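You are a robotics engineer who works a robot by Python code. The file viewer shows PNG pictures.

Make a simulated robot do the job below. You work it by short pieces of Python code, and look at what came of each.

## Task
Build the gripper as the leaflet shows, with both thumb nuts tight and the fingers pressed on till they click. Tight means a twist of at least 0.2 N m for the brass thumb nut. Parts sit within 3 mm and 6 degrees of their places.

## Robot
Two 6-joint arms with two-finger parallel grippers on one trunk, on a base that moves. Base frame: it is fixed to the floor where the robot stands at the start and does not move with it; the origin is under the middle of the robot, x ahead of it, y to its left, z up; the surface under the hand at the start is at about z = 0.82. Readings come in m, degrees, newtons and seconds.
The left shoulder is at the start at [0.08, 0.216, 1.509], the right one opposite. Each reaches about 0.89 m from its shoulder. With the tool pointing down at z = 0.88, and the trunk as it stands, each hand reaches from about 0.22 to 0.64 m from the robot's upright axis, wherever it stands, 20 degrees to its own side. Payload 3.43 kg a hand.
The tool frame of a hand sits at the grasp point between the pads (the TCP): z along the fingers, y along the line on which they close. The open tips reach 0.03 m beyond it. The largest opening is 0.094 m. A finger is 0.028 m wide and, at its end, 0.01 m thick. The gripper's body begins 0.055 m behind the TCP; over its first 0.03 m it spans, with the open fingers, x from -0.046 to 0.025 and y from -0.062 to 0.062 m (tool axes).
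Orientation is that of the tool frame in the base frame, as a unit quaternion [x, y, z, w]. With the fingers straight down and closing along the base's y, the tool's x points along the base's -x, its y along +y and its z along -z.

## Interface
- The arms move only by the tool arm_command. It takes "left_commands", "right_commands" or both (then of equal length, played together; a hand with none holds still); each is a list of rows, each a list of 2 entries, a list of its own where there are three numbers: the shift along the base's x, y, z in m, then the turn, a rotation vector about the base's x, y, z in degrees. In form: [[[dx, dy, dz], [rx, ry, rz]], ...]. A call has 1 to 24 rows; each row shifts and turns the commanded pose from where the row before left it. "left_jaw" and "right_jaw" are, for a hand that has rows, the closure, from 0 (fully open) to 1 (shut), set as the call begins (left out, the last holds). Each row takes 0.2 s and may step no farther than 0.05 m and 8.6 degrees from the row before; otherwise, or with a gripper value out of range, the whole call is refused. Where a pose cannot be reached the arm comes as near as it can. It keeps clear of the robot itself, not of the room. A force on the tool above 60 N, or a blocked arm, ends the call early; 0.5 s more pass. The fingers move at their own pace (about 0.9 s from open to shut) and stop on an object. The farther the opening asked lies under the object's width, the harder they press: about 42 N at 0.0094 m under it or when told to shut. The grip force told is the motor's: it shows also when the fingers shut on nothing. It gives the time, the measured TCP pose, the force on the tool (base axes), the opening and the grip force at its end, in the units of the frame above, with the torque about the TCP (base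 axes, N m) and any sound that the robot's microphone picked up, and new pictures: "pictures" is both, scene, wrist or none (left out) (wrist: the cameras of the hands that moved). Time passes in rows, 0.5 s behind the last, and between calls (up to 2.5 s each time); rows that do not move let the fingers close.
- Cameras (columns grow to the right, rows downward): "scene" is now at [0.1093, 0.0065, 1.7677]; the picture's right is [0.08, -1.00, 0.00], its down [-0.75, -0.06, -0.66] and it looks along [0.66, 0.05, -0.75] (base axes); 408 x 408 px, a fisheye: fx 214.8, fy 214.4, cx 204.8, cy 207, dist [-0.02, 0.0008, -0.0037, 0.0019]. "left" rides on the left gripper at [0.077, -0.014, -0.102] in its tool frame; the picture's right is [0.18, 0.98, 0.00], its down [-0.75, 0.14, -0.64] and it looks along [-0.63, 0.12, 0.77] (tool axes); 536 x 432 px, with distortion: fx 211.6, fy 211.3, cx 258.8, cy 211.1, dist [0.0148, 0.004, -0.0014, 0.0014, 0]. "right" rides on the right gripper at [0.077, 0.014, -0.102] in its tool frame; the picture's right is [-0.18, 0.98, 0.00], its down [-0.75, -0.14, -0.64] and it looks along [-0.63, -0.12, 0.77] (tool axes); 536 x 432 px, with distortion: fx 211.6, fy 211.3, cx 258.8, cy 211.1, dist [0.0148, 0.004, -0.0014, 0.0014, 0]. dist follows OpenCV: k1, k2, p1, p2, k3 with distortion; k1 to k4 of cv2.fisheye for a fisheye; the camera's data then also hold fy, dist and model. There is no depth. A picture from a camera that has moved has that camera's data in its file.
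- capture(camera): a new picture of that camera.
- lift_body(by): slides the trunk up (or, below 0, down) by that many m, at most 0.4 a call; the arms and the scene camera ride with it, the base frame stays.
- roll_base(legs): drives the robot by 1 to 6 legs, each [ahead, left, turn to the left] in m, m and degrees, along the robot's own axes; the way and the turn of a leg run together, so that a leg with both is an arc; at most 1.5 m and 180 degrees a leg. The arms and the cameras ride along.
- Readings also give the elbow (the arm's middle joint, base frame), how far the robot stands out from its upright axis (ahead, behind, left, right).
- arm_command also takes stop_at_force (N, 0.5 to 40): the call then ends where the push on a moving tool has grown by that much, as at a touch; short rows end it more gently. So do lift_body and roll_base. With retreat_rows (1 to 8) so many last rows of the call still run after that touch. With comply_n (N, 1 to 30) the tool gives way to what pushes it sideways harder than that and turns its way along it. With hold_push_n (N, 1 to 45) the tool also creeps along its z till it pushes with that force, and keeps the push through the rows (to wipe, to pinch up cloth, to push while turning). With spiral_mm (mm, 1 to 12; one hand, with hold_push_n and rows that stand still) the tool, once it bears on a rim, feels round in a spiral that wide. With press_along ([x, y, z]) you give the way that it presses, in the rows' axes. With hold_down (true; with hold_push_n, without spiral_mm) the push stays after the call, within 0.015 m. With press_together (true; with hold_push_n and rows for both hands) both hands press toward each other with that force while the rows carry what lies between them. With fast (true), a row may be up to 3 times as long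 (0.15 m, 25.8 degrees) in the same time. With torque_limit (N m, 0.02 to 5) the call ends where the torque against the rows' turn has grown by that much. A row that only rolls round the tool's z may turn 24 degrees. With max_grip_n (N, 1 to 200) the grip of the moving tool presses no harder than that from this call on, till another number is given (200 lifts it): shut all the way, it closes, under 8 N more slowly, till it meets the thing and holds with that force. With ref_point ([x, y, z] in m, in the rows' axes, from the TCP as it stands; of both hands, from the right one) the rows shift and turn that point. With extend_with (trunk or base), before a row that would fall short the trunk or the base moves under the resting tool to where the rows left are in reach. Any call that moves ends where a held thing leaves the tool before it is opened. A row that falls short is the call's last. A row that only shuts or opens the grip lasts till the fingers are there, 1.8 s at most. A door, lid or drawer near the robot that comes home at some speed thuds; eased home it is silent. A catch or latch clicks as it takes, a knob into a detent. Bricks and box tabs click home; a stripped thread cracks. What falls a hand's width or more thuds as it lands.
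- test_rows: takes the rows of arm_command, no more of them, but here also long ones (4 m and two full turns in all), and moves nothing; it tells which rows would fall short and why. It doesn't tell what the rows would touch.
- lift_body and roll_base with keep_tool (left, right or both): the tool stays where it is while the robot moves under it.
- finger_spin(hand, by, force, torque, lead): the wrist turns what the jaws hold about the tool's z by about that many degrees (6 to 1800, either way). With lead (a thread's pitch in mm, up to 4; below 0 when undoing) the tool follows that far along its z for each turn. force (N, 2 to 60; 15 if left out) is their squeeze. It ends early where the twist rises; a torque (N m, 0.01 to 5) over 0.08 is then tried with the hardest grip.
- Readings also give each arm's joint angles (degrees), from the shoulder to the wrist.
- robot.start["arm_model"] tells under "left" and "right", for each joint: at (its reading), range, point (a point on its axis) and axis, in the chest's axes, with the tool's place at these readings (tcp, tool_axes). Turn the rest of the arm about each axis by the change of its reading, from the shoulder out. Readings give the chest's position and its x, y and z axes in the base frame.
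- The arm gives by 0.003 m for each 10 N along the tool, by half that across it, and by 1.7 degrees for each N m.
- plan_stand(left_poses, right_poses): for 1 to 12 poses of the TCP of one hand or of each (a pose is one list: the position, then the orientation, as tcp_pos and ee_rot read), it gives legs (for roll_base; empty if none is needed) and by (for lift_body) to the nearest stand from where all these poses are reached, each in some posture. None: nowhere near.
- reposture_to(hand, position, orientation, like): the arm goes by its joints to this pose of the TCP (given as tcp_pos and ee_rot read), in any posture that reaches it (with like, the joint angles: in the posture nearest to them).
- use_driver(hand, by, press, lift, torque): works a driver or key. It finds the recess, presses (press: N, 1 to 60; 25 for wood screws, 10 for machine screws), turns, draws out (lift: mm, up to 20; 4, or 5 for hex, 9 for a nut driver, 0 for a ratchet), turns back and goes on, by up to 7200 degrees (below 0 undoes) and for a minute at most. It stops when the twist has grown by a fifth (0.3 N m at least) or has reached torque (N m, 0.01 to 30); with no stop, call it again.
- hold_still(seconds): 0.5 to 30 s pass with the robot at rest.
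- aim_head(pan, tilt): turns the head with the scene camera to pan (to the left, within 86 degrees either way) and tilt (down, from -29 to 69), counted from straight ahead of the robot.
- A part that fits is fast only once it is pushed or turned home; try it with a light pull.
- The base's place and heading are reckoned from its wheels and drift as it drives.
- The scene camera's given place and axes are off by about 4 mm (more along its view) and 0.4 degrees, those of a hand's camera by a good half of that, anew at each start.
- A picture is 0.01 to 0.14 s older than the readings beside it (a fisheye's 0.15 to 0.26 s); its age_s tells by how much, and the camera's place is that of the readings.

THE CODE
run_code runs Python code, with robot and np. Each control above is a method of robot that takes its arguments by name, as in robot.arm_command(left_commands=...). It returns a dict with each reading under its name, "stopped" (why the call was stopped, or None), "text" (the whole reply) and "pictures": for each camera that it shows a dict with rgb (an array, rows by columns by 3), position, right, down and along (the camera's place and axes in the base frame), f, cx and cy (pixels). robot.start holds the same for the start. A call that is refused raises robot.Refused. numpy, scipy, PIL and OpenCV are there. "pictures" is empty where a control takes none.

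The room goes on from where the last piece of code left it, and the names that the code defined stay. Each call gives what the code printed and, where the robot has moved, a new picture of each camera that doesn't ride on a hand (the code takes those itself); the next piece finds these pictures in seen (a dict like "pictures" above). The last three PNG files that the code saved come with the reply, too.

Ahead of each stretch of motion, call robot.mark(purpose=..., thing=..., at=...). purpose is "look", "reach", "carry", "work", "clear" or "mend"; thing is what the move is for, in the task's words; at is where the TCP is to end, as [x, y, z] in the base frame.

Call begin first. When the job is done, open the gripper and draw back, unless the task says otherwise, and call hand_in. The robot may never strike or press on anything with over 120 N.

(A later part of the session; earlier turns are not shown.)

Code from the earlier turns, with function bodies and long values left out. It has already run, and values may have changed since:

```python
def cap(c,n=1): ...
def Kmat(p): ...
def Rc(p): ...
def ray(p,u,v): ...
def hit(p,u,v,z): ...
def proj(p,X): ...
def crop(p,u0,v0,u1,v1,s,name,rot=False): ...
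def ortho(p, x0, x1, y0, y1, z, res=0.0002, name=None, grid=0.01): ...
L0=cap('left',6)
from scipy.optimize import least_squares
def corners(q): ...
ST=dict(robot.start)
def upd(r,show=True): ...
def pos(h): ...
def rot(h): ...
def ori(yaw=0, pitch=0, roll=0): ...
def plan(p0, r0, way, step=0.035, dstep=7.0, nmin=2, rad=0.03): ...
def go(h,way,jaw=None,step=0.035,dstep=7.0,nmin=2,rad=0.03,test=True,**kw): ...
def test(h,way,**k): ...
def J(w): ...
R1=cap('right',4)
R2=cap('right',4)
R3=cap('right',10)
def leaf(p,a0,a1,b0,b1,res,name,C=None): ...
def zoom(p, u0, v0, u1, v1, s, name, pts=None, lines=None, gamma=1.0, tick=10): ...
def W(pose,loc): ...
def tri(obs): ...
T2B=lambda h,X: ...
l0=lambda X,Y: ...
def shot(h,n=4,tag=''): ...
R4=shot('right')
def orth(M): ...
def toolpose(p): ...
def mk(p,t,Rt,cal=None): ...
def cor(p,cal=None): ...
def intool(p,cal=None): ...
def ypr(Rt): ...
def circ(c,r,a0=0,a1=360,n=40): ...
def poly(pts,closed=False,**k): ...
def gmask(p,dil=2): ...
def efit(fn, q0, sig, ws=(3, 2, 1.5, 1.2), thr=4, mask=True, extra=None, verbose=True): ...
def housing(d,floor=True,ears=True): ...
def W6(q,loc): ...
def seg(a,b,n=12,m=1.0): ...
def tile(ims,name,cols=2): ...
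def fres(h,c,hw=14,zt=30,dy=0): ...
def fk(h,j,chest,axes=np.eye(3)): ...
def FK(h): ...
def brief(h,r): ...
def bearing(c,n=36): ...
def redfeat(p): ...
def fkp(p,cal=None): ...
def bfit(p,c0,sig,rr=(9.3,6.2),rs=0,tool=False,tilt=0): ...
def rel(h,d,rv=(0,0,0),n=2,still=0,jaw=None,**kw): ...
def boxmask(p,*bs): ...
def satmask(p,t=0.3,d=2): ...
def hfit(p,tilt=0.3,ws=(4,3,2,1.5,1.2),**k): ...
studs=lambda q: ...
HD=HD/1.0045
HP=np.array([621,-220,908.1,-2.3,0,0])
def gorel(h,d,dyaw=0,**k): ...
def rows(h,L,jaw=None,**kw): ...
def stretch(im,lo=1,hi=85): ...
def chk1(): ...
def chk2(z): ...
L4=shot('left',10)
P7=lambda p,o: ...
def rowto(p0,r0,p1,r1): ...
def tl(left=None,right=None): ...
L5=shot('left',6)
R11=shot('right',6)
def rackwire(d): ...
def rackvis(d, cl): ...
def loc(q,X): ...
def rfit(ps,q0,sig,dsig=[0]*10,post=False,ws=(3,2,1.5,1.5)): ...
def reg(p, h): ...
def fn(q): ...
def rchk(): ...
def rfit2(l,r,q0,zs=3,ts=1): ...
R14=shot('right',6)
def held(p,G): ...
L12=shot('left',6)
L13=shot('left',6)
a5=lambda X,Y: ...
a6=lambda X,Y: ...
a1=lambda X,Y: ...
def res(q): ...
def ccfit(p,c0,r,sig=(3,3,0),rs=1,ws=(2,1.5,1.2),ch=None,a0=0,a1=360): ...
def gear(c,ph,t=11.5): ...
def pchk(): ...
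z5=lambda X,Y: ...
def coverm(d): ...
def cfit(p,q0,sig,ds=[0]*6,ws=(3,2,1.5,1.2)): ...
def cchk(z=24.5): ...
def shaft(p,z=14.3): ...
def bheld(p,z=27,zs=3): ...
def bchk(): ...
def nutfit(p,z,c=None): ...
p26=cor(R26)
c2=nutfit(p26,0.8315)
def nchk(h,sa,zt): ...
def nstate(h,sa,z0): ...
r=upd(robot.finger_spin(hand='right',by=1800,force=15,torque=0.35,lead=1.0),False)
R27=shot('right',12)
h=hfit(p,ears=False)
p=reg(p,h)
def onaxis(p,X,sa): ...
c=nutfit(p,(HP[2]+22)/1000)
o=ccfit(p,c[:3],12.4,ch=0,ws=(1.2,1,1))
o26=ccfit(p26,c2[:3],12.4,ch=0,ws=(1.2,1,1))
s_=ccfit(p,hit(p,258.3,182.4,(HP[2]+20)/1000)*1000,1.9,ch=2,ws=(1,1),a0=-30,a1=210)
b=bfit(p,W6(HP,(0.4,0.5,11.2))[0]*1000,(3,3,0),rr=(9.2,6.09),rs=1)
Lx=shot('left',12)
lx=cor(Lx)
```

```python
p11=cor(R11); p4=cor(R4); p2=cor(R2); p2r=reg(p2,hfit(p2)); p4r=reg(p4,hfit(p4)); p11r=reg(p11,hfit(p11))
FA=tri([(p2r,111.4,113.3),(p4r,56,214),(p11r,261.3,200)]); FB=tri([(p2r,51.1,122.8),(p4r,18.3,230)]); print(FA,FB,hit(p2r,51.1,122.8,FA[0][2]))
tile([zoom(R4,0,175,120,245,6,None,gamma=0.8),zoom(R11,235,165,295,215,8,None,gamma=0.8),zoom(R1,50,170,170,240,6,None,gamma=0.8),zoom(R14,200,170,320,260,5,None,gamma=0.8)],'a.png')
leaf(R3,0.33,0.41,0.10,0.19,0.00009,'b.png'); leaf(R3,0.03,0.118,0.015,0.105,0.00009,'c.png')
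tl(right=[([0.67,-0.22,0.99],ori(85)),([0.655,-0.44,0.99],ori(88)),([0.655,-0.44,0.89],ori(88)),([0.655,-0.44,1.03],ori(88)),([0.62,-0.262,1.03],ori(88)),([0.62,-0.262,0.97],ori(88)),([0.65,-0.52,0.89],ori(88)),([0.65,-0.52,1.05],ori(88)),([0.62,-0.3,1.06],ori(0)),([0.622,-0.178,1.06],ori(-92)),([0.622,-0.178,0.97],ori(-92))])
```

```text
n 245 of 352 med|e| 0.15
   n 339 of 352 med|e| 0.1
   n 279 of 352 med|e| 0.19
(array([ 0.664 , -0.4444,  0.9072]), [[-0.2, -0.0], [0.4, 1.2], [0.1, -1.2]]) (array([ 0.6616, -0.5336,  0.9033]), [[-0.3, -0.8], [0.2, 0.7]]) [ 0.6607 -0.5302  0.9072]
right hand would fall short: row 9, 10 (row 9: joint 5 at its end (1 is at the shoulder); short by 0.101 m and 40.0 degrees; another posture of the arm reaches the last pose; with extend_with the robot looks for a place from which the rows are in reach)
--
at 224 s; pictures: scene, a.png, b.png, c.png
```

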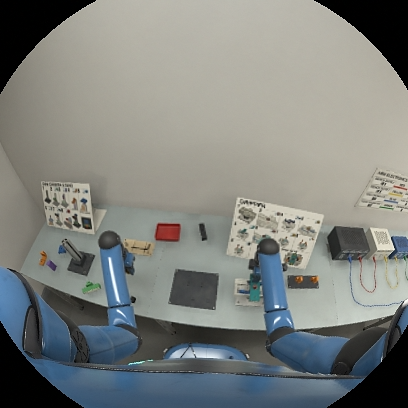

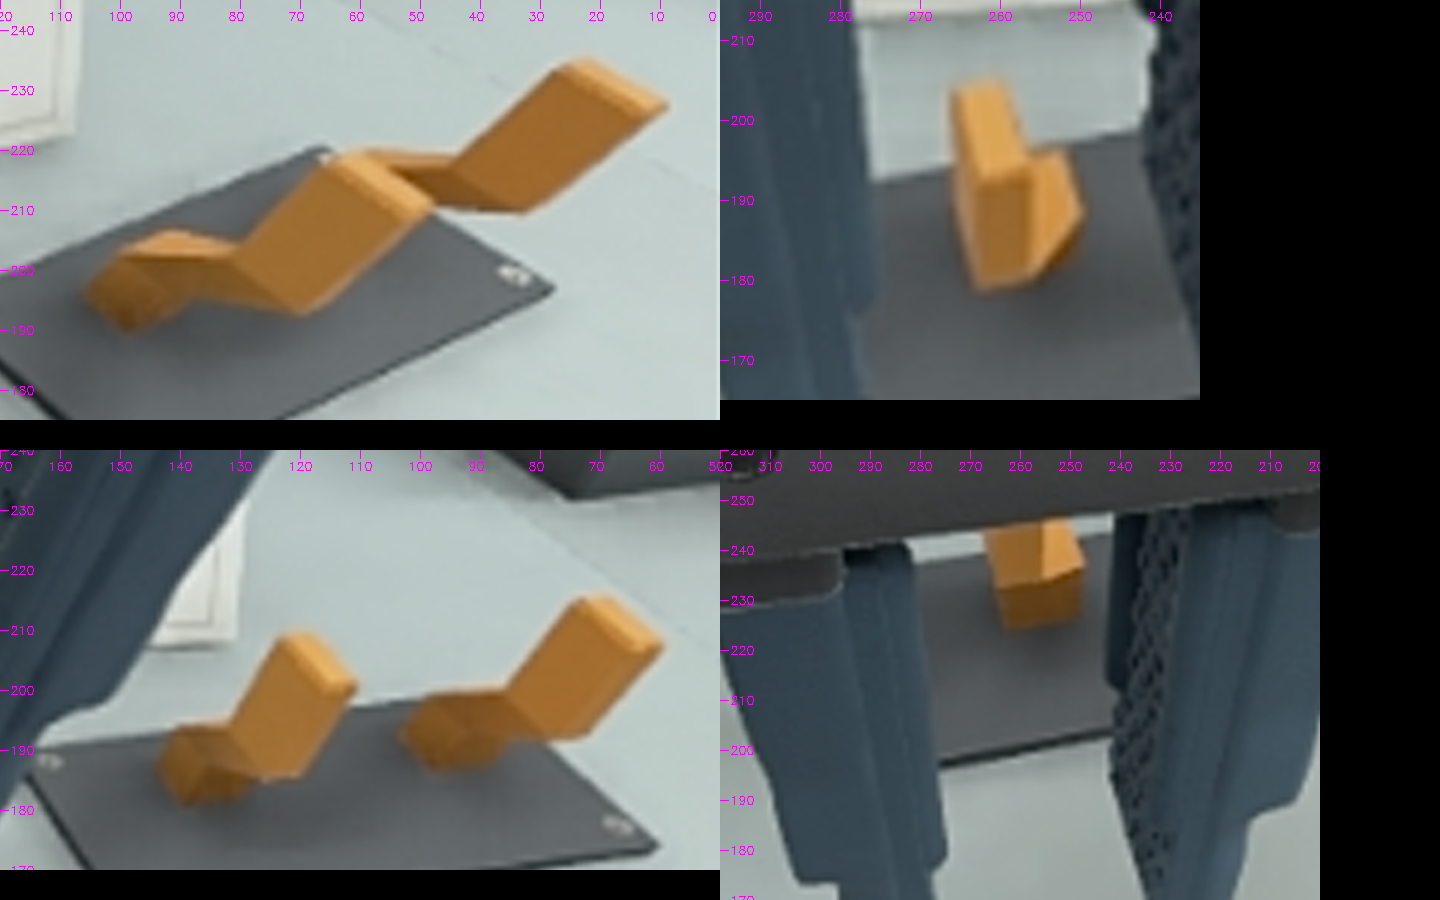

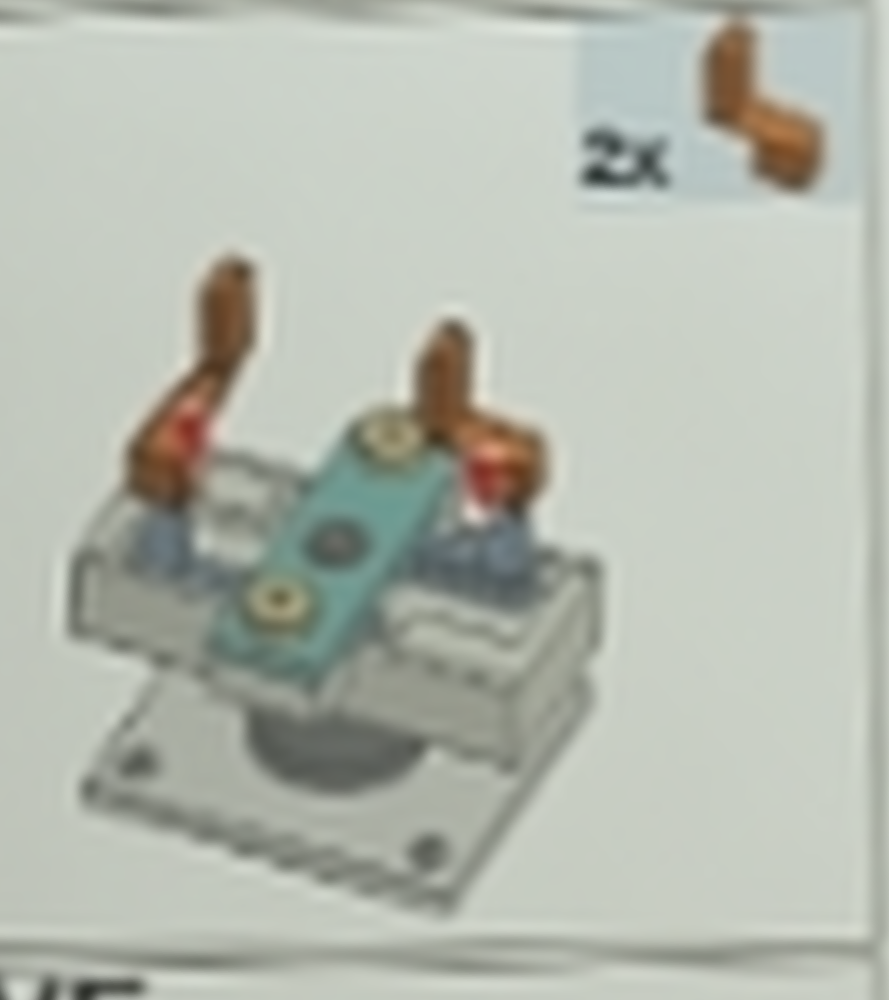

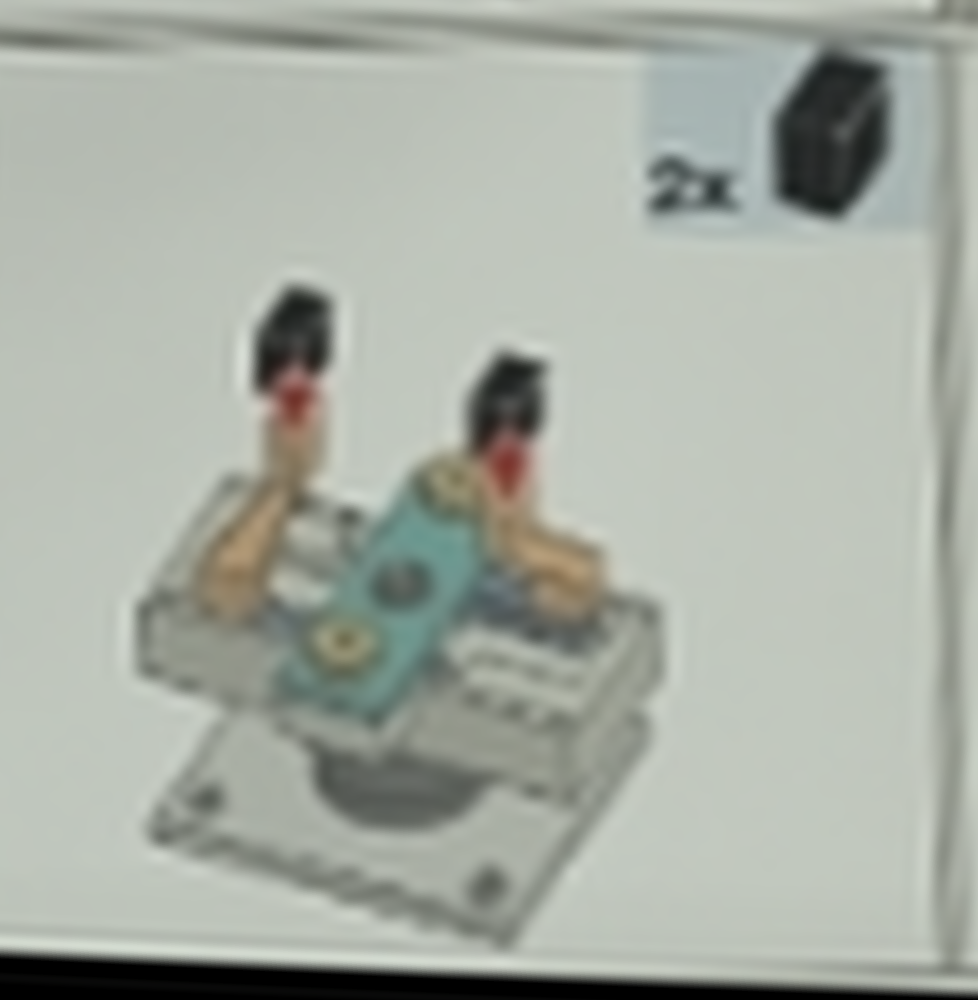

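```python
robot.mark(purpose='reach',thing='finger',at=[0.664,-0.444,0.91])
pp=pos('right')
go('right',[([pp[0],pp[1],0.99],None),([0.664,-0.444,0.99],ori(88)),([0.664,-0.444,0.952],ori(88))],rad=0.018)
R28=shot('right',8)
tg=W6(HP,(-48,0,0))[0]+[0.0,0.001,0]
robot.mark(purpose='carry',thing='brass thumb nut',at=[tg[0],tg[1],0.958])
go('left',[([tg[0],tg[1],0.995],ori(0)),([tg[0],tg[1],0.97],ori(0))],step=0.04,rad=0.02)
l12=cor(L12); print(l12['t'])
p=nchk('left',-48,22.6)
zoom(R28,130,20,330,210,6,'b.png',gamma=0.8)
```

```text
right t 226.9 pos [0.6638, -0.4434, 0.9516] ypr [87.73  0.08  0.08] | fk [ 0.6626 -0.4438  0.9524] [87.89  0.13  0.06] | F [0.6, 0.5, 0.0] T [0.02, -0.01, 0.01] open 0.0393 gf 0.0 chest [0.1819, -0.0405, 1.508] stopped None
left t 230.4 pos [0.5709, -0.2188, 0.9699] ypr [ 0.11 -0.11 -0.11] | fk [ 0.5701 -0.2189  0.9696] [ 0.09 -0.08 -0.08] | F [0.2, -0.1, -0.9] T [-0.01, -0.01, -0.02] open 0.0251 gf 24.9 chest [0.182, -0.0402, 1.508] stopped None
[ 0.7991 -0.016   0.8558]
   n 90 of 280 med|e| 0.18
nut in tool [-0.5269  0.2831 22.5989] nut top rel. stud [-0.5272 -2.2366 38.8733] tcp [-1.012  -2.5073 61.4733] [ 0.1657 -0.0783 -0.0852]
at 230 s; pictures: scene, a.png, b.png
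```

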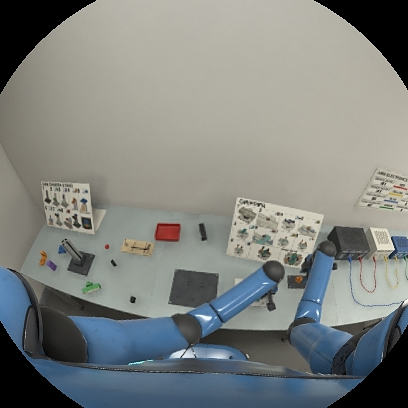

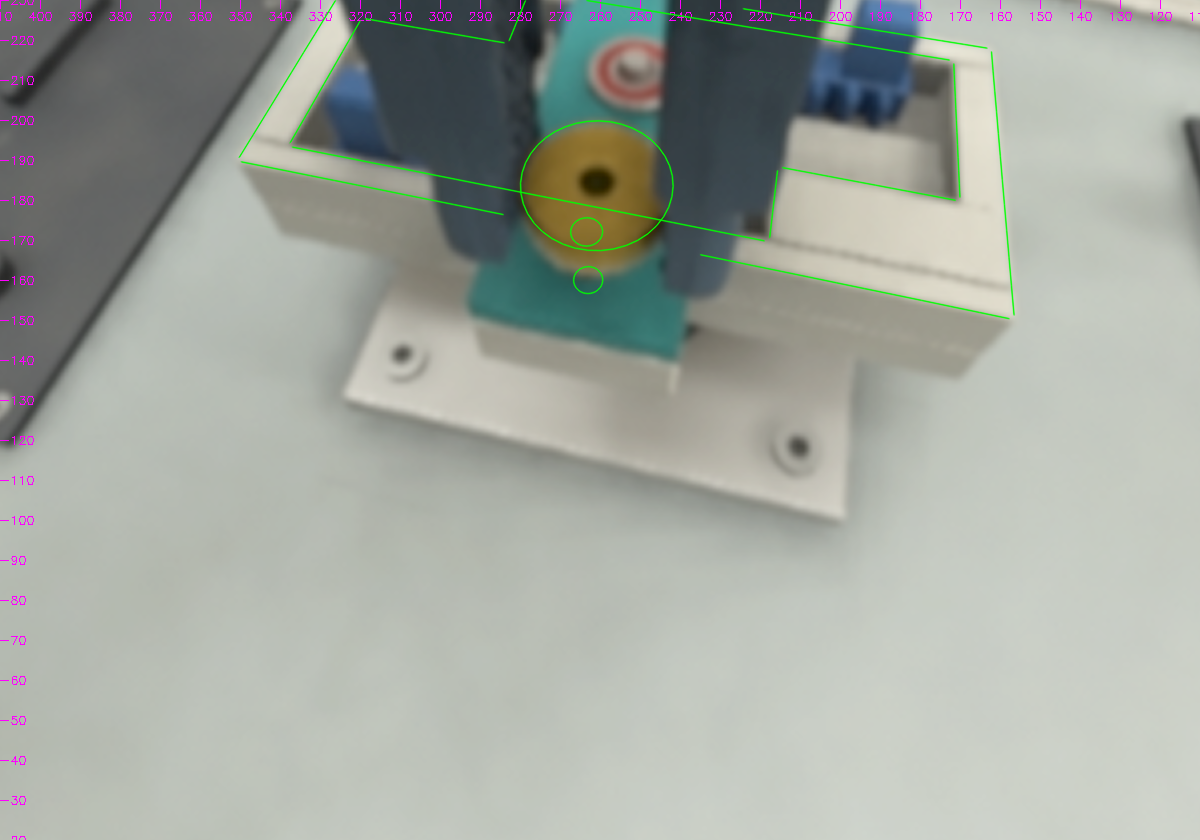

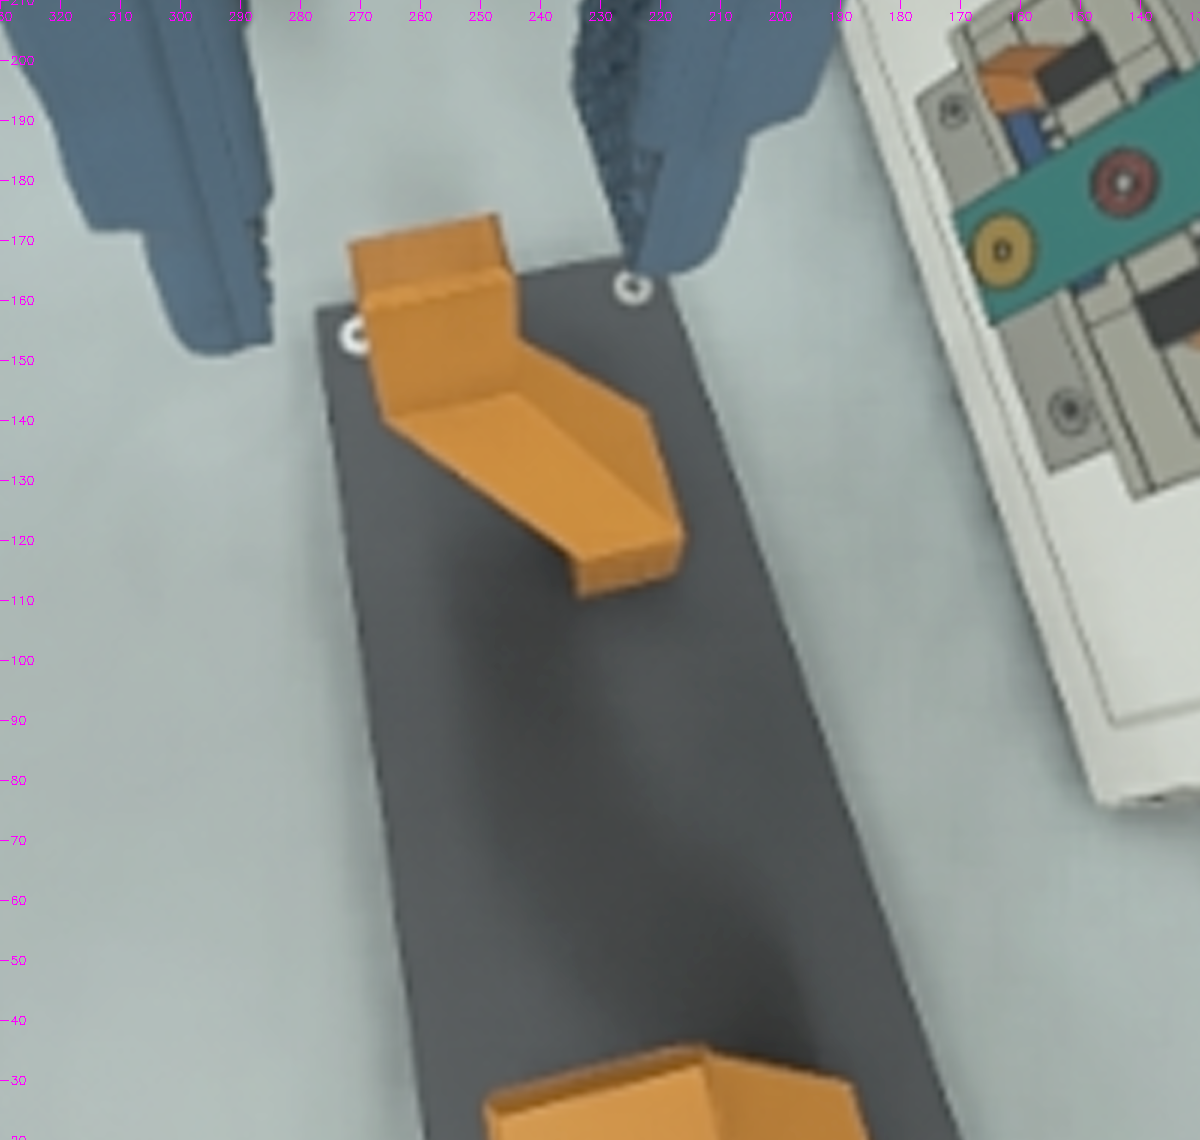

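```python
rows('left',[[0.15,0.68,-1.3]]*3)
p=nchk('left',-48,22.8)
b=bfit(boxmask(p,(200,190,246,240)),W6(HP,(0.4,0.4,11.2))[0]*1000,(3,3,0),rr=(9.2,6.09)); print('bearing',loc(HP,b[:3]/1000))
```

```text
left t 231.2 pos [0.5731, -0.2167, 0.966] ypr [ 0.11 -0.11 -0.11] | fk [ 0.5707 -0.2174  0.9668] [ 0.08 -0.01 -0.14] | F [0.0, 0.0, 0.0] T [-0.01, 0.01, 0.0] open 0.0251 gf 25.1 chest [0.1818, -0.0406, 1.508] stopped None
   n 99 of 280 med|e| 0.19
nut in tool [-0.6668  0.3053 22.7988] nut top rel. stud [-0.0818 -0.3475 34.9915] tcp [-0.6859 -0.6891 57.7915] [ 0.2152 -0.1215  0.0238]
   n 52 of 80 med|e| 0.2
bearing [ 0.441  -0.0552 11.2   ]
at 231 s; pictures: scene, a.png
```

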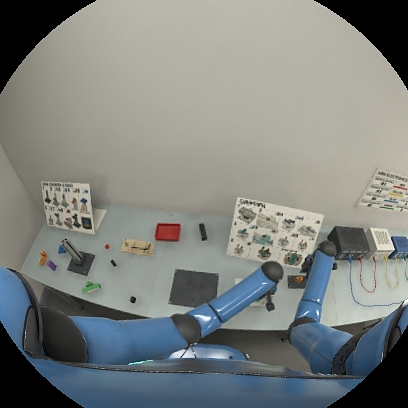

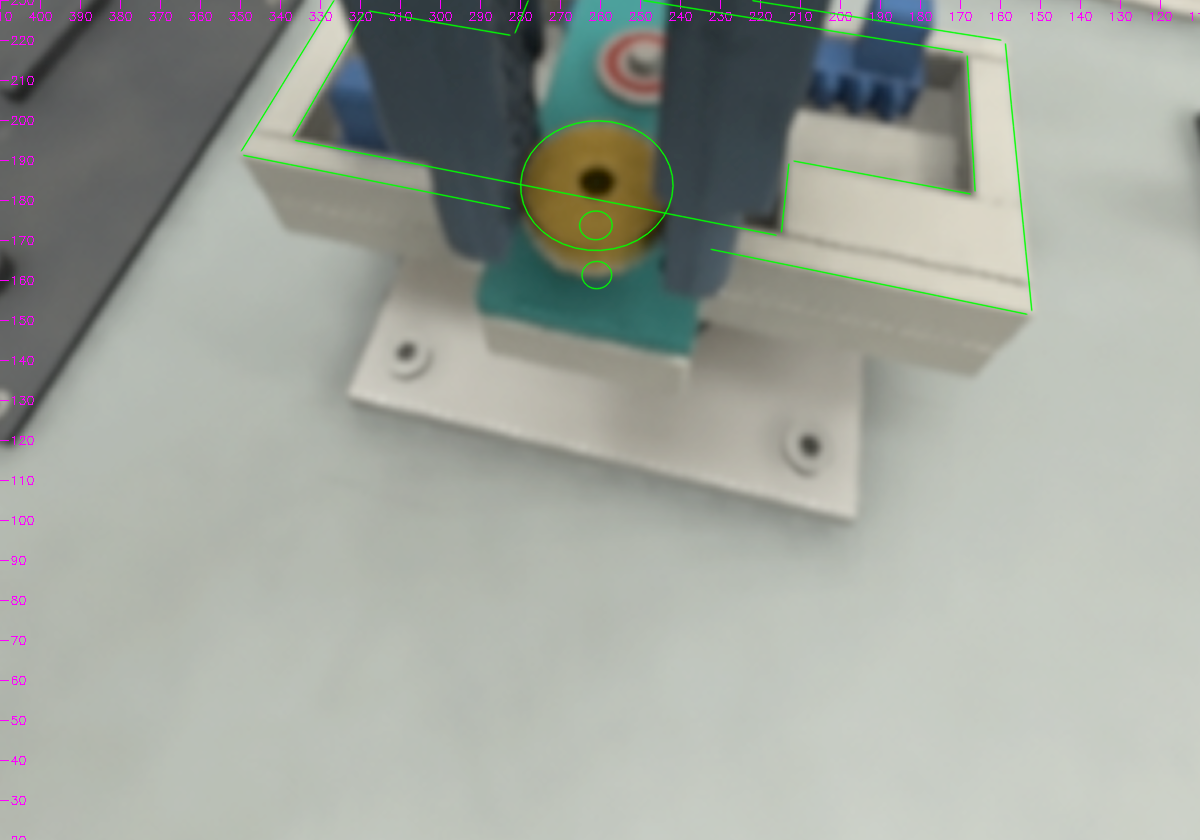

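```python
robot.mark(purpose='work',thing='brass thumb nut',at=[0.573,-0.217,0.952])
rows('left',[[0,0.05,-0.7]]*2+[[0,0,-0.7]]*18,stop_at_force=4)
p=nchk('left',-48,22.8)
zt=loc(HP,p['t'])[2]-22.8
if zt<27.3:
    r=upd(robot.finger_spin(hand='left',by=1800,force=15,torque=0.35,lead=1.0),False); brief('left',r)
    p=nstate('left',-48,22)
```

```text
left t 234.7 pos [0.572, -0.2153, 0.9562] ypr [ 0.11 -0.   -0.11] | fk [ 0.5723 -0.2167  0.9567] [ 0.09  0.1  -0.15] | F [2.7, 0.0, -1.2] T [-0.02, -0.1, -0.01] open 0.0251 gf 24.3 chest [0.1836, -0.0405, 1.5076] stopped stopped in row 15 (left hand): the force on the tool changed by as much as was asked; the commanded pose now lies on the row's line, as far along as the tool got
   > stopped in row 15 (left hand): the force on the tool changed by as much as was asked; the commanded pose now lies on the row's line, as far along as the tool got
   n 96 of 280 med|e| 0.19
nut in tool [-0.782   0.2213 22.801 ] nut top rel. stud [ 0.5095  0.1059 25.3957] tcp [-0.3004 -0.115  48.1957] [ 0.1433  0.092  -0.0882]
left t 292.9 pos [0.571, -0.2177, 0.9519] ypr [159.49  -0.08  -0.83] | fk [ 0.5715 -0.2168  0.9534] [159.39  -0.23  -0.95] | F [0.3, 0.2, -0.5] T [0.02, 0.01, 0.0] open 0.0399 gf 0.0 chest [0.1833, -0.0401, 1.5089] stopped None
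   > left_mean force: [0.46, 0.53, 0.61]
   > right_mean force: [0.21, -0.05, 0.4]
   > fingers rolled: 1460.0
   > strokes: 9
   n 136 of 280 med|e| 0.1
nut top on axis [-0.0014 -0.009  21.7731] tcp [-1.4909 -0.7391 43.8013] [159.4405  -0.1614  -0.957 ]
at 293 s; pictures: scene, a.png
```

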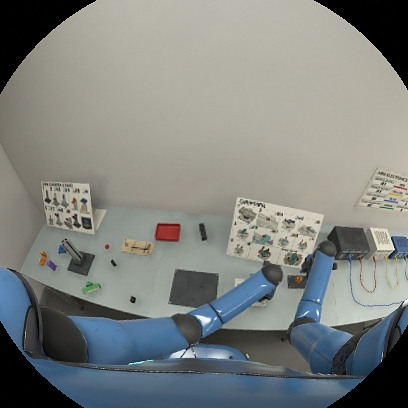

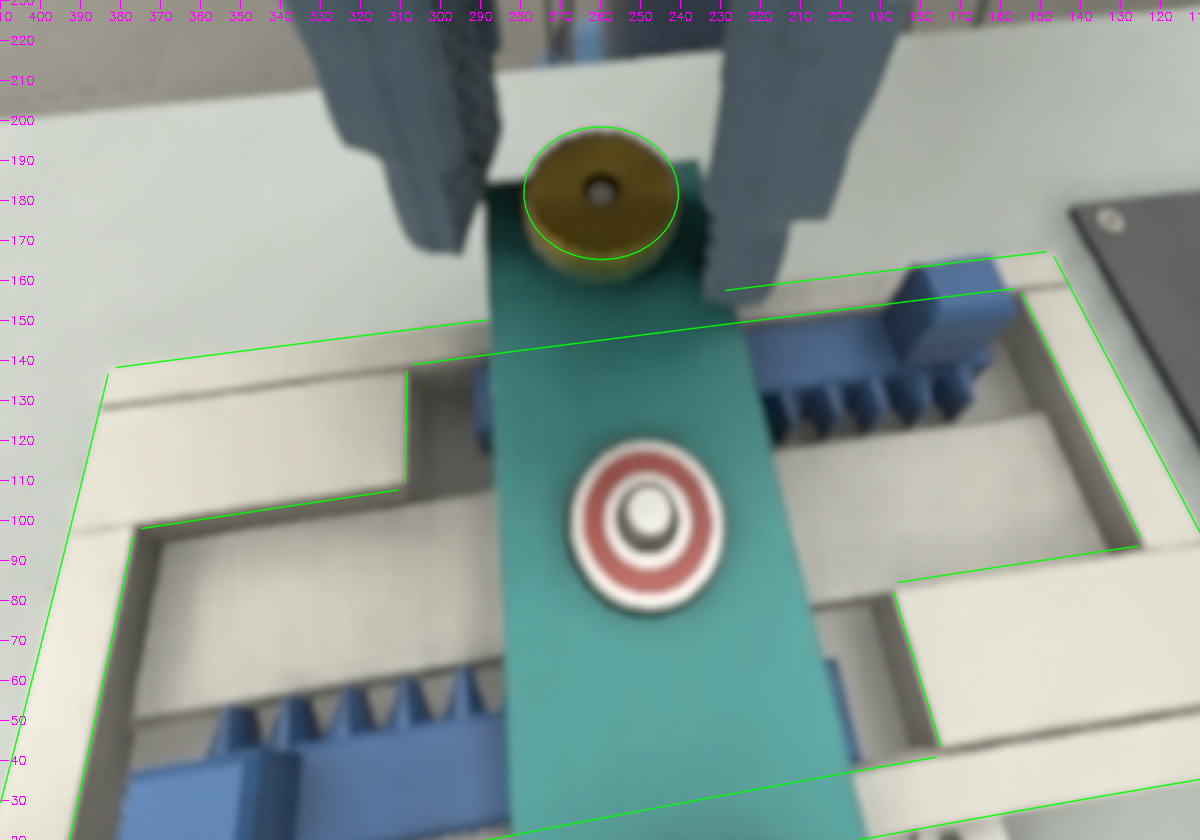

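```python
r=upd(robot.finger_spin(hand='left',by=150,force=15,torque=0.35,lead=1.0),False); brief('left',r)
p=nstate('left',-48,22); print(ST['left_joint angles'])
```

```text
left t 308.8 pos [0.5713, -0.2157, 0.9525] ypr [-170.83   -0.85   -0.51] | fk [ 0.5718 -0.2165  0.9519] [-170.9    -0.83   -0.58] | F [0.6, 0.3, 0.2] T [-0.06, 0.0, -0.03] open 0.0391 gf 0.0 chest [0.1838, -0.0404, 1.5081] stopped None
   > left_mean force: [-0.26, -0.42, 0.06]
   > right_mean force: [-0.09, 0.18, -0.19]
   > fingers rolled: 150.0
   > strokes: 3
   n 101 of 280 med|e| 0.21
nut top on axis [-1.329   3.2462 19.0471] tcp [-0.656   3.5278 42.9461] [-170.7694   -0.7493   -0.6947]
[-52.2, 24.0, 0.0, 66.3, -1.0, -90.4, -118.7]
at 309 s; pictures: scene, a.png
```

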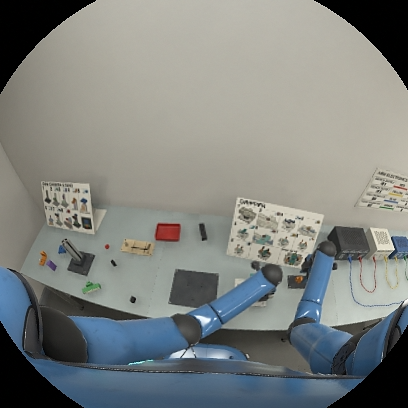

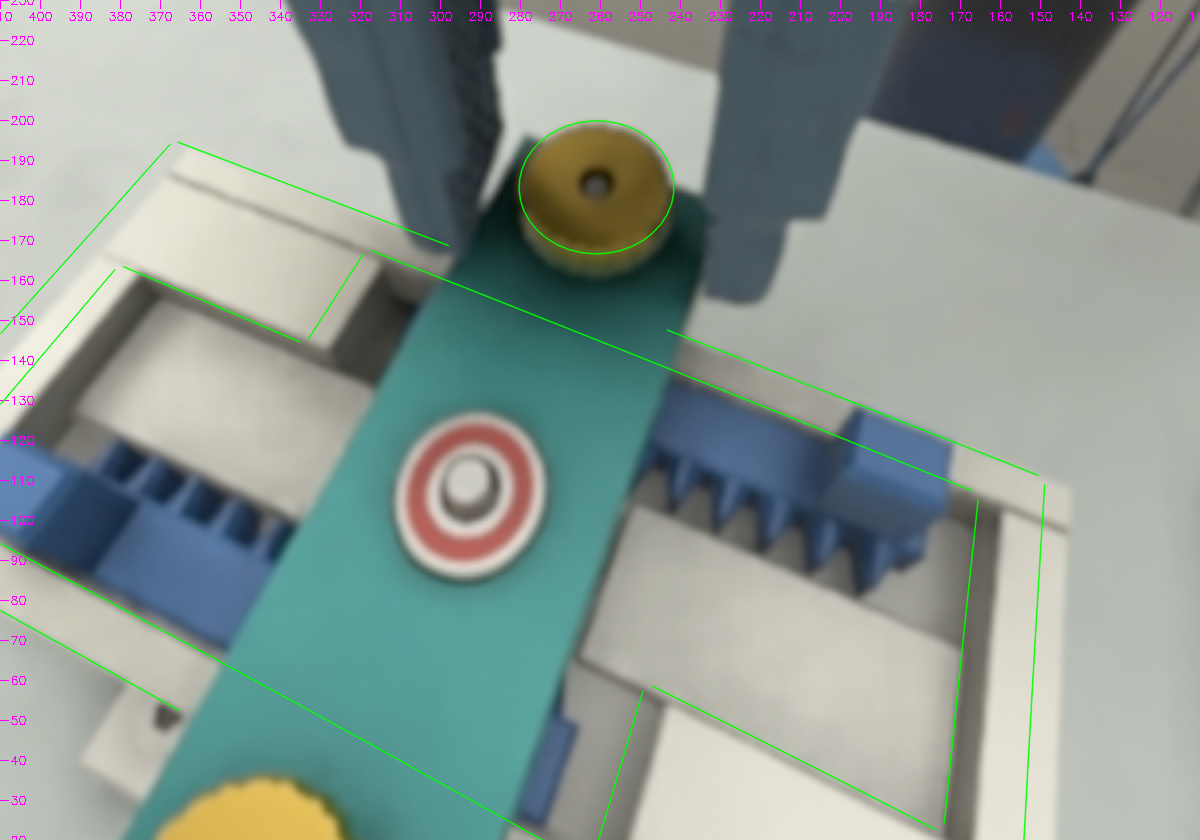

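```python
rows('left',[[0,0,0]],jaw=1.0,max_grip_n=200)
r=rows('left',[[0,0,0,-2.0]]*24,torque_limit=0.35)
```

```text
left t 309.4 pos [0.5713, -0.2157, 0.9524] ypr [-170.94   -0.84   -0.51] | fk [ 0.5726 -0.2168  0.9525] [-170.91   -0.89   -0.51] | F [-0.3, -1.1, -0.1] T [-0.22, -0.09, 0.01] open 0.0245 gf 42.6 chest [0.1835, -0.0409, 1.5081] stopped None
   > left_mean force: [0.14, -0.95, 0.53]
   > right_mean force: [-0.22, -0.08, 0.13]
left t 313.6 pos [0.5718, -0.2156, 0.9524] ypr [172.66  -0.99  -0.64] | fk [ 0.5728 -0.2161  0.9517] [172.59  -0.93  -0.65] | F [-0.6, 0.8, 0.0] T [0.01, -0.04, -0.12] open 0.0243 gf 42.4 chest [0.1834, -0.0402, 1.5081] stopped stopped in row 9 (left hand): the torque grew by the amount asked; the commanded pose is now the measured one
   > stopped in row 9 (left hand): the torque grew by the amount asked; the commanded pose is now the measured one
at 314 s; pictures: scene
```

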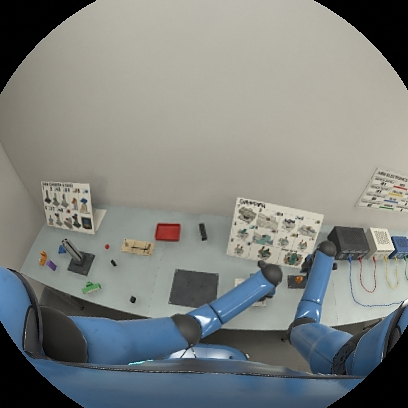

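```python
r=rows('left',[[0,0,0,-0.5]]*3+[[0,0,0,0]]*2)
```

```text
left t 314.6 pos [0.5738, -0.2173, 0.9518] ypr [172.09  -0.88  -0.52] | fk [ 0.5729 -0.2167  0.9523] [171.99  -0.93  -0.51] | F [-1.6, 0.0, 1.3] T [0.19, -0.08, 0.2] open 0.0243 gf 42.0 chest [0.1834, -0.0403, 1.5081] stopped None
   > left_mean force: [-0.72, 0.63, 0.78]
   > right_mean force: [0.0, 0.04, 0.1]
at 315 s; pictures: scene
```

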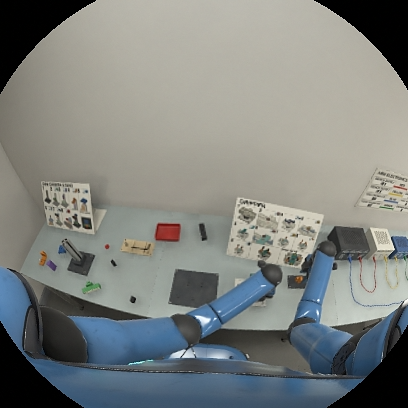

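```python
r=rows('left',[[0,0,0,-0.5]]*4+[[0,0,0,0]]*2)
```

```text
left t 315.9 pos [0.5738, -0.2172, 0.9518] ypr [169.78  -1.01  -0.32] | fk [ 0.573  -0.2163  0.952 ] [169.79  -1.03  -0.41] | F [0.8, -0.5, 0.2] T [-0.22, 0.0, 0.36] open 0.0243 gf 42.1 chest [0.184, -0.0401, 1.5081] stopped None
   > left_mean force: [1.34, 0.88, 0.7]
   > right_mean force: [0.0, -0.39, 0.14]
at 316 s; pictures: scene
```

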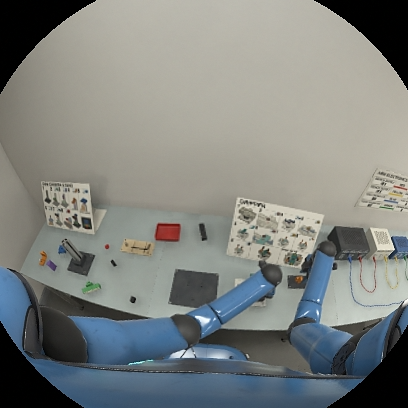

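```python
robot.mark(purpose='clear',thing='brass thumb nut',at=[0.573,-0.217,1.0])
rows('left',[[0,0,0]],jaw=J(0.038))
l0=cor(L0); l13=cor(L13); l4=cor(L4); l5=cor(L5)
g=lambda im:(255*(im/255.)**0.55).astype(np.uint8)
tile([g(ortho(l0,0.495,0.555,0.285,0.345,0.848,0.0001)),g(ortho(l13,0.495,0.555,0.285,0.345,0.848,0.0001)),g(ortho(l4,0.675,0.735,0.435,0.495,0.848,0.0001)),g(ortho(l13,0.675,0.735,0.435,0.495,0.848,0.0001))],'a.png')
zoom(L5,370,160,500,280,8,'b.png',gamma=0.55)
```

```text
left t 316.7 pos [0.5738, -0.2175, 0.9513] ypr [169.21  -1.11  -0.45] | fk [ 0.5728 -0.2168  0.9518] [169.18  -0.96  -0.5 ] | F [0.4, 0.9, 0.1] T [0.03, 0.04, 0.03] open 0.0382 gf 0.0 chest [0.1836, -0.0405, 1.5081] stopped None
   > left_mean force: [0.59, 0.19, 0.72]
   > right_mean force: [0.12, 0.24, -0.17]
at 317 s; pictures: scene, a.png, b.png
```

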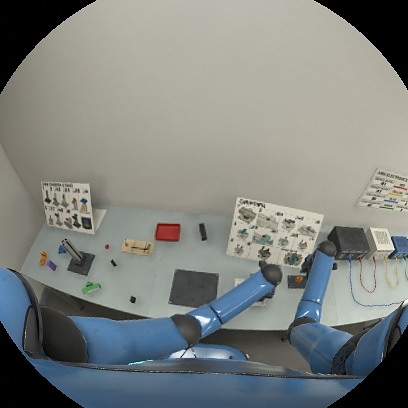

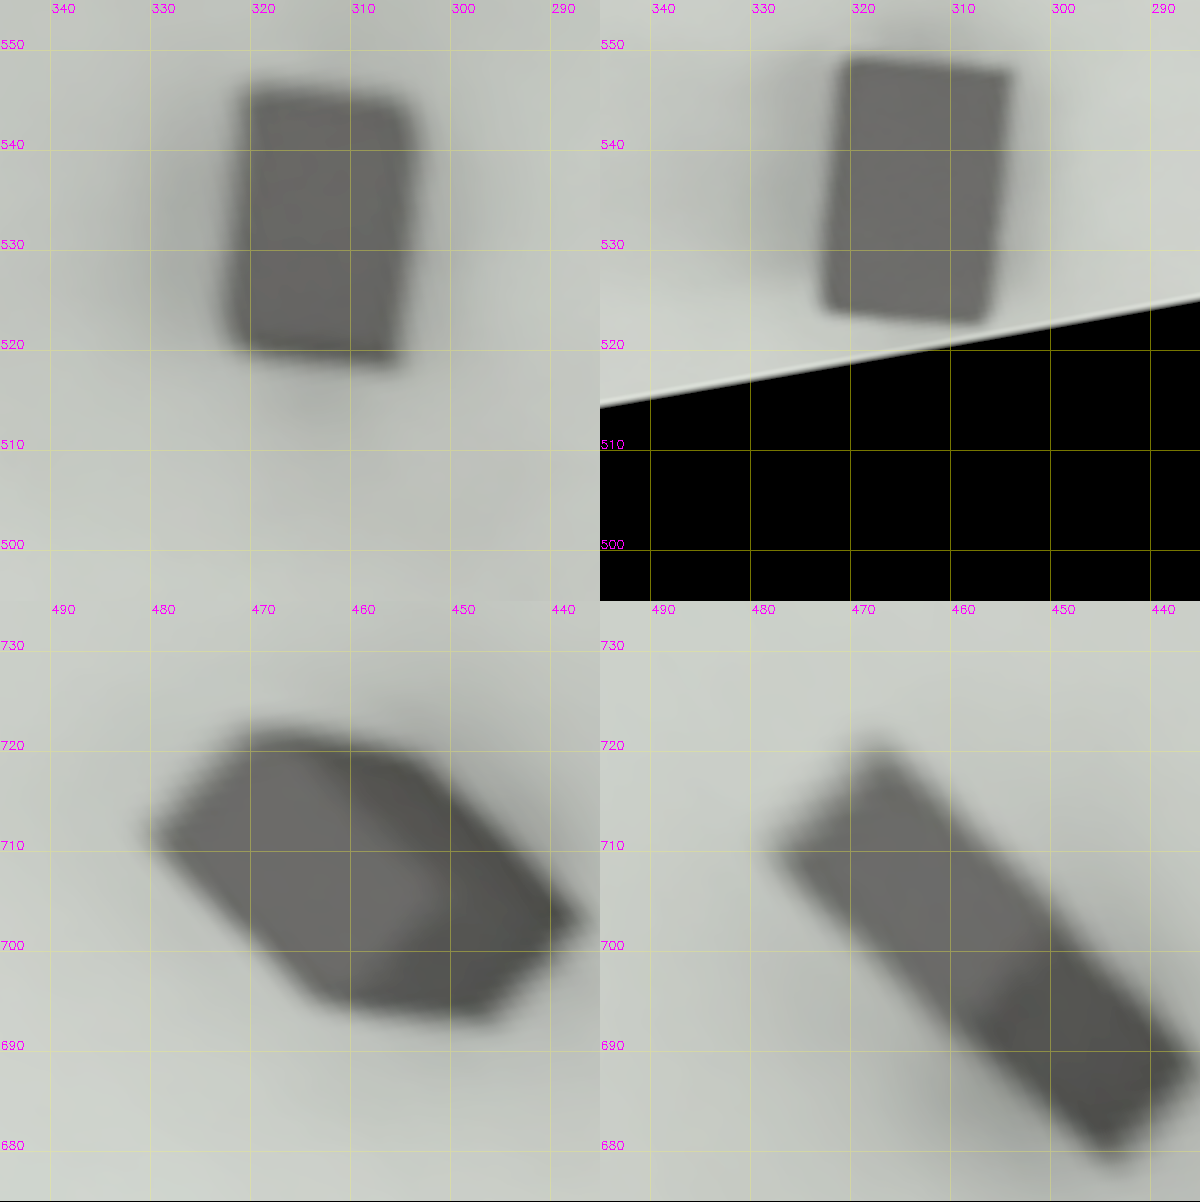

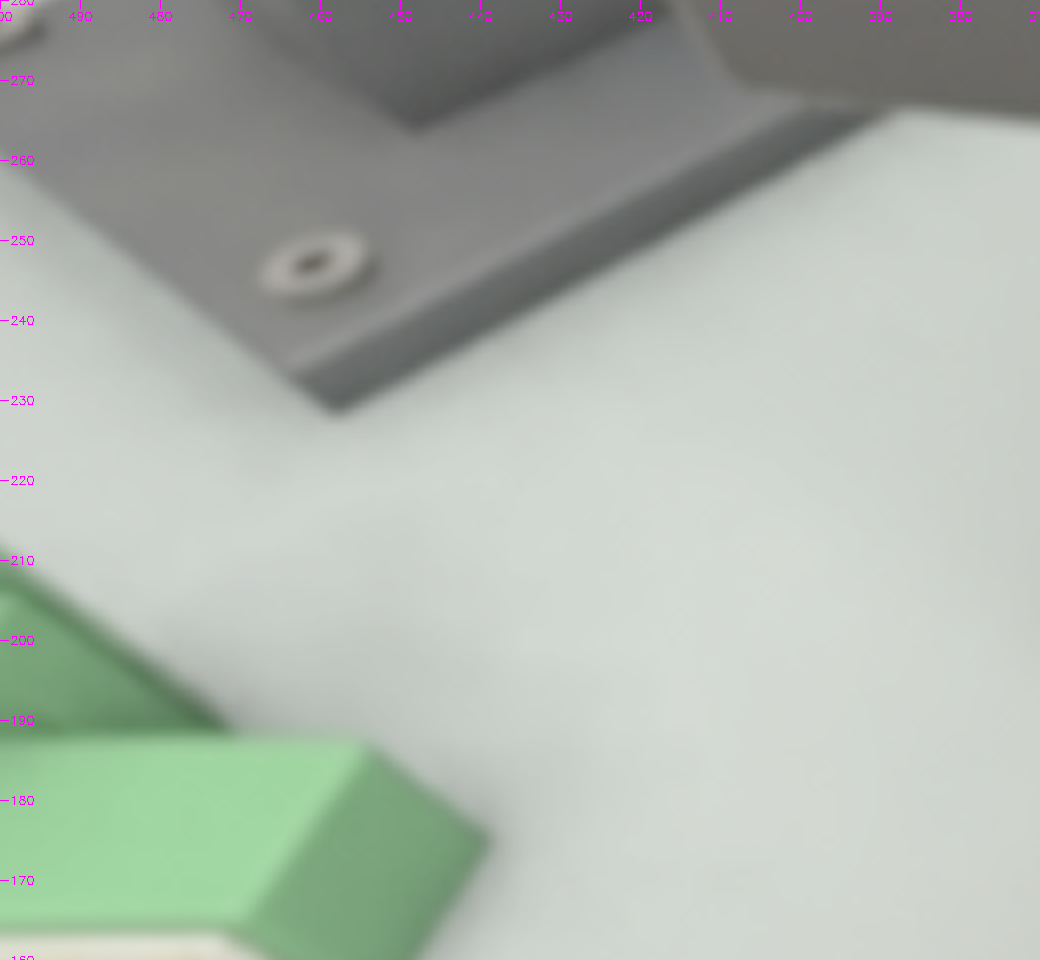

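```python
robot.mark(purpose='reach',thing='rubber tip',at=[0.536,0.313,0.862])
pp=pos('left')
way=[(pp+[0,0,0.05],ori(145)),([0.555,0.05,0.99],ori(70)),([0.536,0.313,0.95],ori(5)),([0.536,0.313,0.905],ori(-4.7))]
print(len(plan(pos('left'),rot('left'),way,0.04,8.2)))
go('left',way,step=0.04,dstep=8.2,rad=0.03)
L14=shot('left',8); R28=shot('right',8); p28=cor(R28)
FN=['sa','sb','hs','oa','ob','ba','bb','z1','z2']; FD0=[8.5,10.3,20,24.5,13,9.5,4.2,47,82]
a28=lambda X,Y:(330-X/6,210-Y/6); a2=lambda X,Y:(175-X/9,140-Y/9); a4=lambda X,Y:(120-X/6,245-Y/6); a11=lambda X,Y:(295-(X-720)/8,215-Y/8); a14=lambda X,Y:(320-(X-720)/5,260-(Y-450)/5)
p14r=reg(cor(R14),hfit(cor(R14),ws=(6,4,3,2,1.5)))
views=[(p28,a28,{'-sa,-sb,0':(579,599),'sa,-sb,0':(676,574),'-sa,-sb,hs':(573,559),'sa,-sb,hs':(686,535),'sa,sb,hs':(647,408),'-oa-ba,ob-bb,z1':(384,419),'-oa+ba,ob-bb,z1':(522,391),'-oa-ba+.5,ob+bb-.5,z2':(347,243),'-oa+ba-.5,ob+bb-.5,z2':(497,213),'-oa+ba,ob-bb,z2-1.5':(516,276)}),
(p2r,a2,{'sa,sb,0':(322,335),'-sa,sb,0':(386,424),'sa,sb,hs':(349,270),'-oa+ba,ob+bb,z1':(432,325),'-oa-ba,ob+bb,z1':(520,445),'-oa-ba,ob-bb,z1':(580,436),'-oa-ba,ob-bb,z2-1.5':(658,302),'-oa+ba,ob+bb,z2-1.5':(497,185),'-oa-ba,ob+bb,z2-1.5':(593,313)}),
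(p4r,a4,{'sa,sb,0':(81,294),'-sa,sb,0':(129,334),'sa,sb,hs':(119,253),'sa,-sb,hs':(172,229),'-oa+ba,ob+bb,z1':(234,258),'-oa-ba,ob+bb,z1':(303,316),'-oa-ba,ob-bb,z2-1.5':(436,204),'-oa+ba,ob+bb,z2-1.5':(326,168)}),
(p14r,a14,{'-sa,sb,0':(1006,630),'-sa,-sb,0':(1083,620),'-sa,sb,hs':(996,585),'-sa,-sb,hs':(1086,568)}),
(p11r,a11,{'-oa-ba,ob+bb,z1':(979,292),'-oa-ba,ob-bb,z1':(1030,281),'-oa-ba,ob+bb,z2-1.5':(975,185),'-oa-ba,ob-bb,z2-1.5':(1031,174),'sa,-sb,hs':(1064,148),'-sa,-sb,hs':(1086,210)})]
def res(q):
    d=dict(zip(FN,q[4:13])); o=[]
    for i,(p,f,D) in enumerate(views):
        dq=q[13+3*(i-1):16+3*(i-1)] if i else np.zeros(3)
        o+=[(proj(p,W(q,eval(k,{},d))+dq/1000)[0]-f(*v))/0.4 for k,v in D.items()]
    return np.r_[np.concatenate(o),q[13:]/1.5]
s=least_squares(res,[688,-457,825,-2.3]+FD0+[0]*12); print(s.x[:4],dict(zip(FN,s.x[4:13].round(2))),s.x[13:].reshape(-1,3),np.sqrt(np.mean(s.fun**2)))
FQ=s.x[:4]; FD=s.x[4:13]
def fwire(d):
    sa,sb,hs,oa,ob,ba,bb,z1,z2=d; sg=[(1,1),(1,-1),(-1,-1),(-1,1)]
    rings=[[(i*sa,j*sb,0) for i,j in sg],[(i*sa,j*sb,hs) for i,j in sg],[(-oa+i*ba,ob+j*bb,z1) for i,j in sg],[(-oa+i*ba,ob+j*bb,z2) for i,j in sg]]
    return [np.array(r+r[:1],float) for r in rings]+[np.array([r[k] for r in rings],float) for k in range(4)]
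zoom(p28,200,100,290,185,11,'a.png',gamma=0.8,lines=[W(FQ,c) for c in fwire(FD)])
zoom(L14,215,115,305,205,10,'b.png',gamma=0.5)
```

```text
23
left t 318.2 pos [0.5698, -0.1876, 1.0004] ypr [137.55   0.21   0.08] | fk [ 0.5708 -0.1884  1.0008] [137.49   0.18  -0.02] | F [-1.1, 0.4, -0.2] T [-0.01, -0.04, 0.01] open 0.0382 gf 0.1 chest [0.1847, -0.04, 1.5086] stopped None
   > left hand out of reach, approached as far as the arm can: row 5 (row 5: joint 6 at its end (1 is at the shoulder); short by 0.013 m and 4.0 degrees)
   n 50 of 352 med|e| 0.18
[ 689.6966 -457.08    829.2216   -1.4492] {'sa': np.float64(8.49), 'sb': np.float64(10.79), 'hs': np.float64(18.59), 'oa': np.float64(26.98), 'ob': np.float64(13.02), 'ba': np.float64(9.94), 'bb': np.float64(4.81), 'z1': np.float64(42.72), 'z2': np.float64(79.14)} [[ 1.5067 -0.5991  0.1994]
 [ 0.5548  1.2267 -0.3501]
 [-1.0726 -1.2718 -0.5478]
 [ 0.4245 -1.0514  0.3899]] 1.6390787917450356
at 318 s; pictures: scene, a.png, b.png
```

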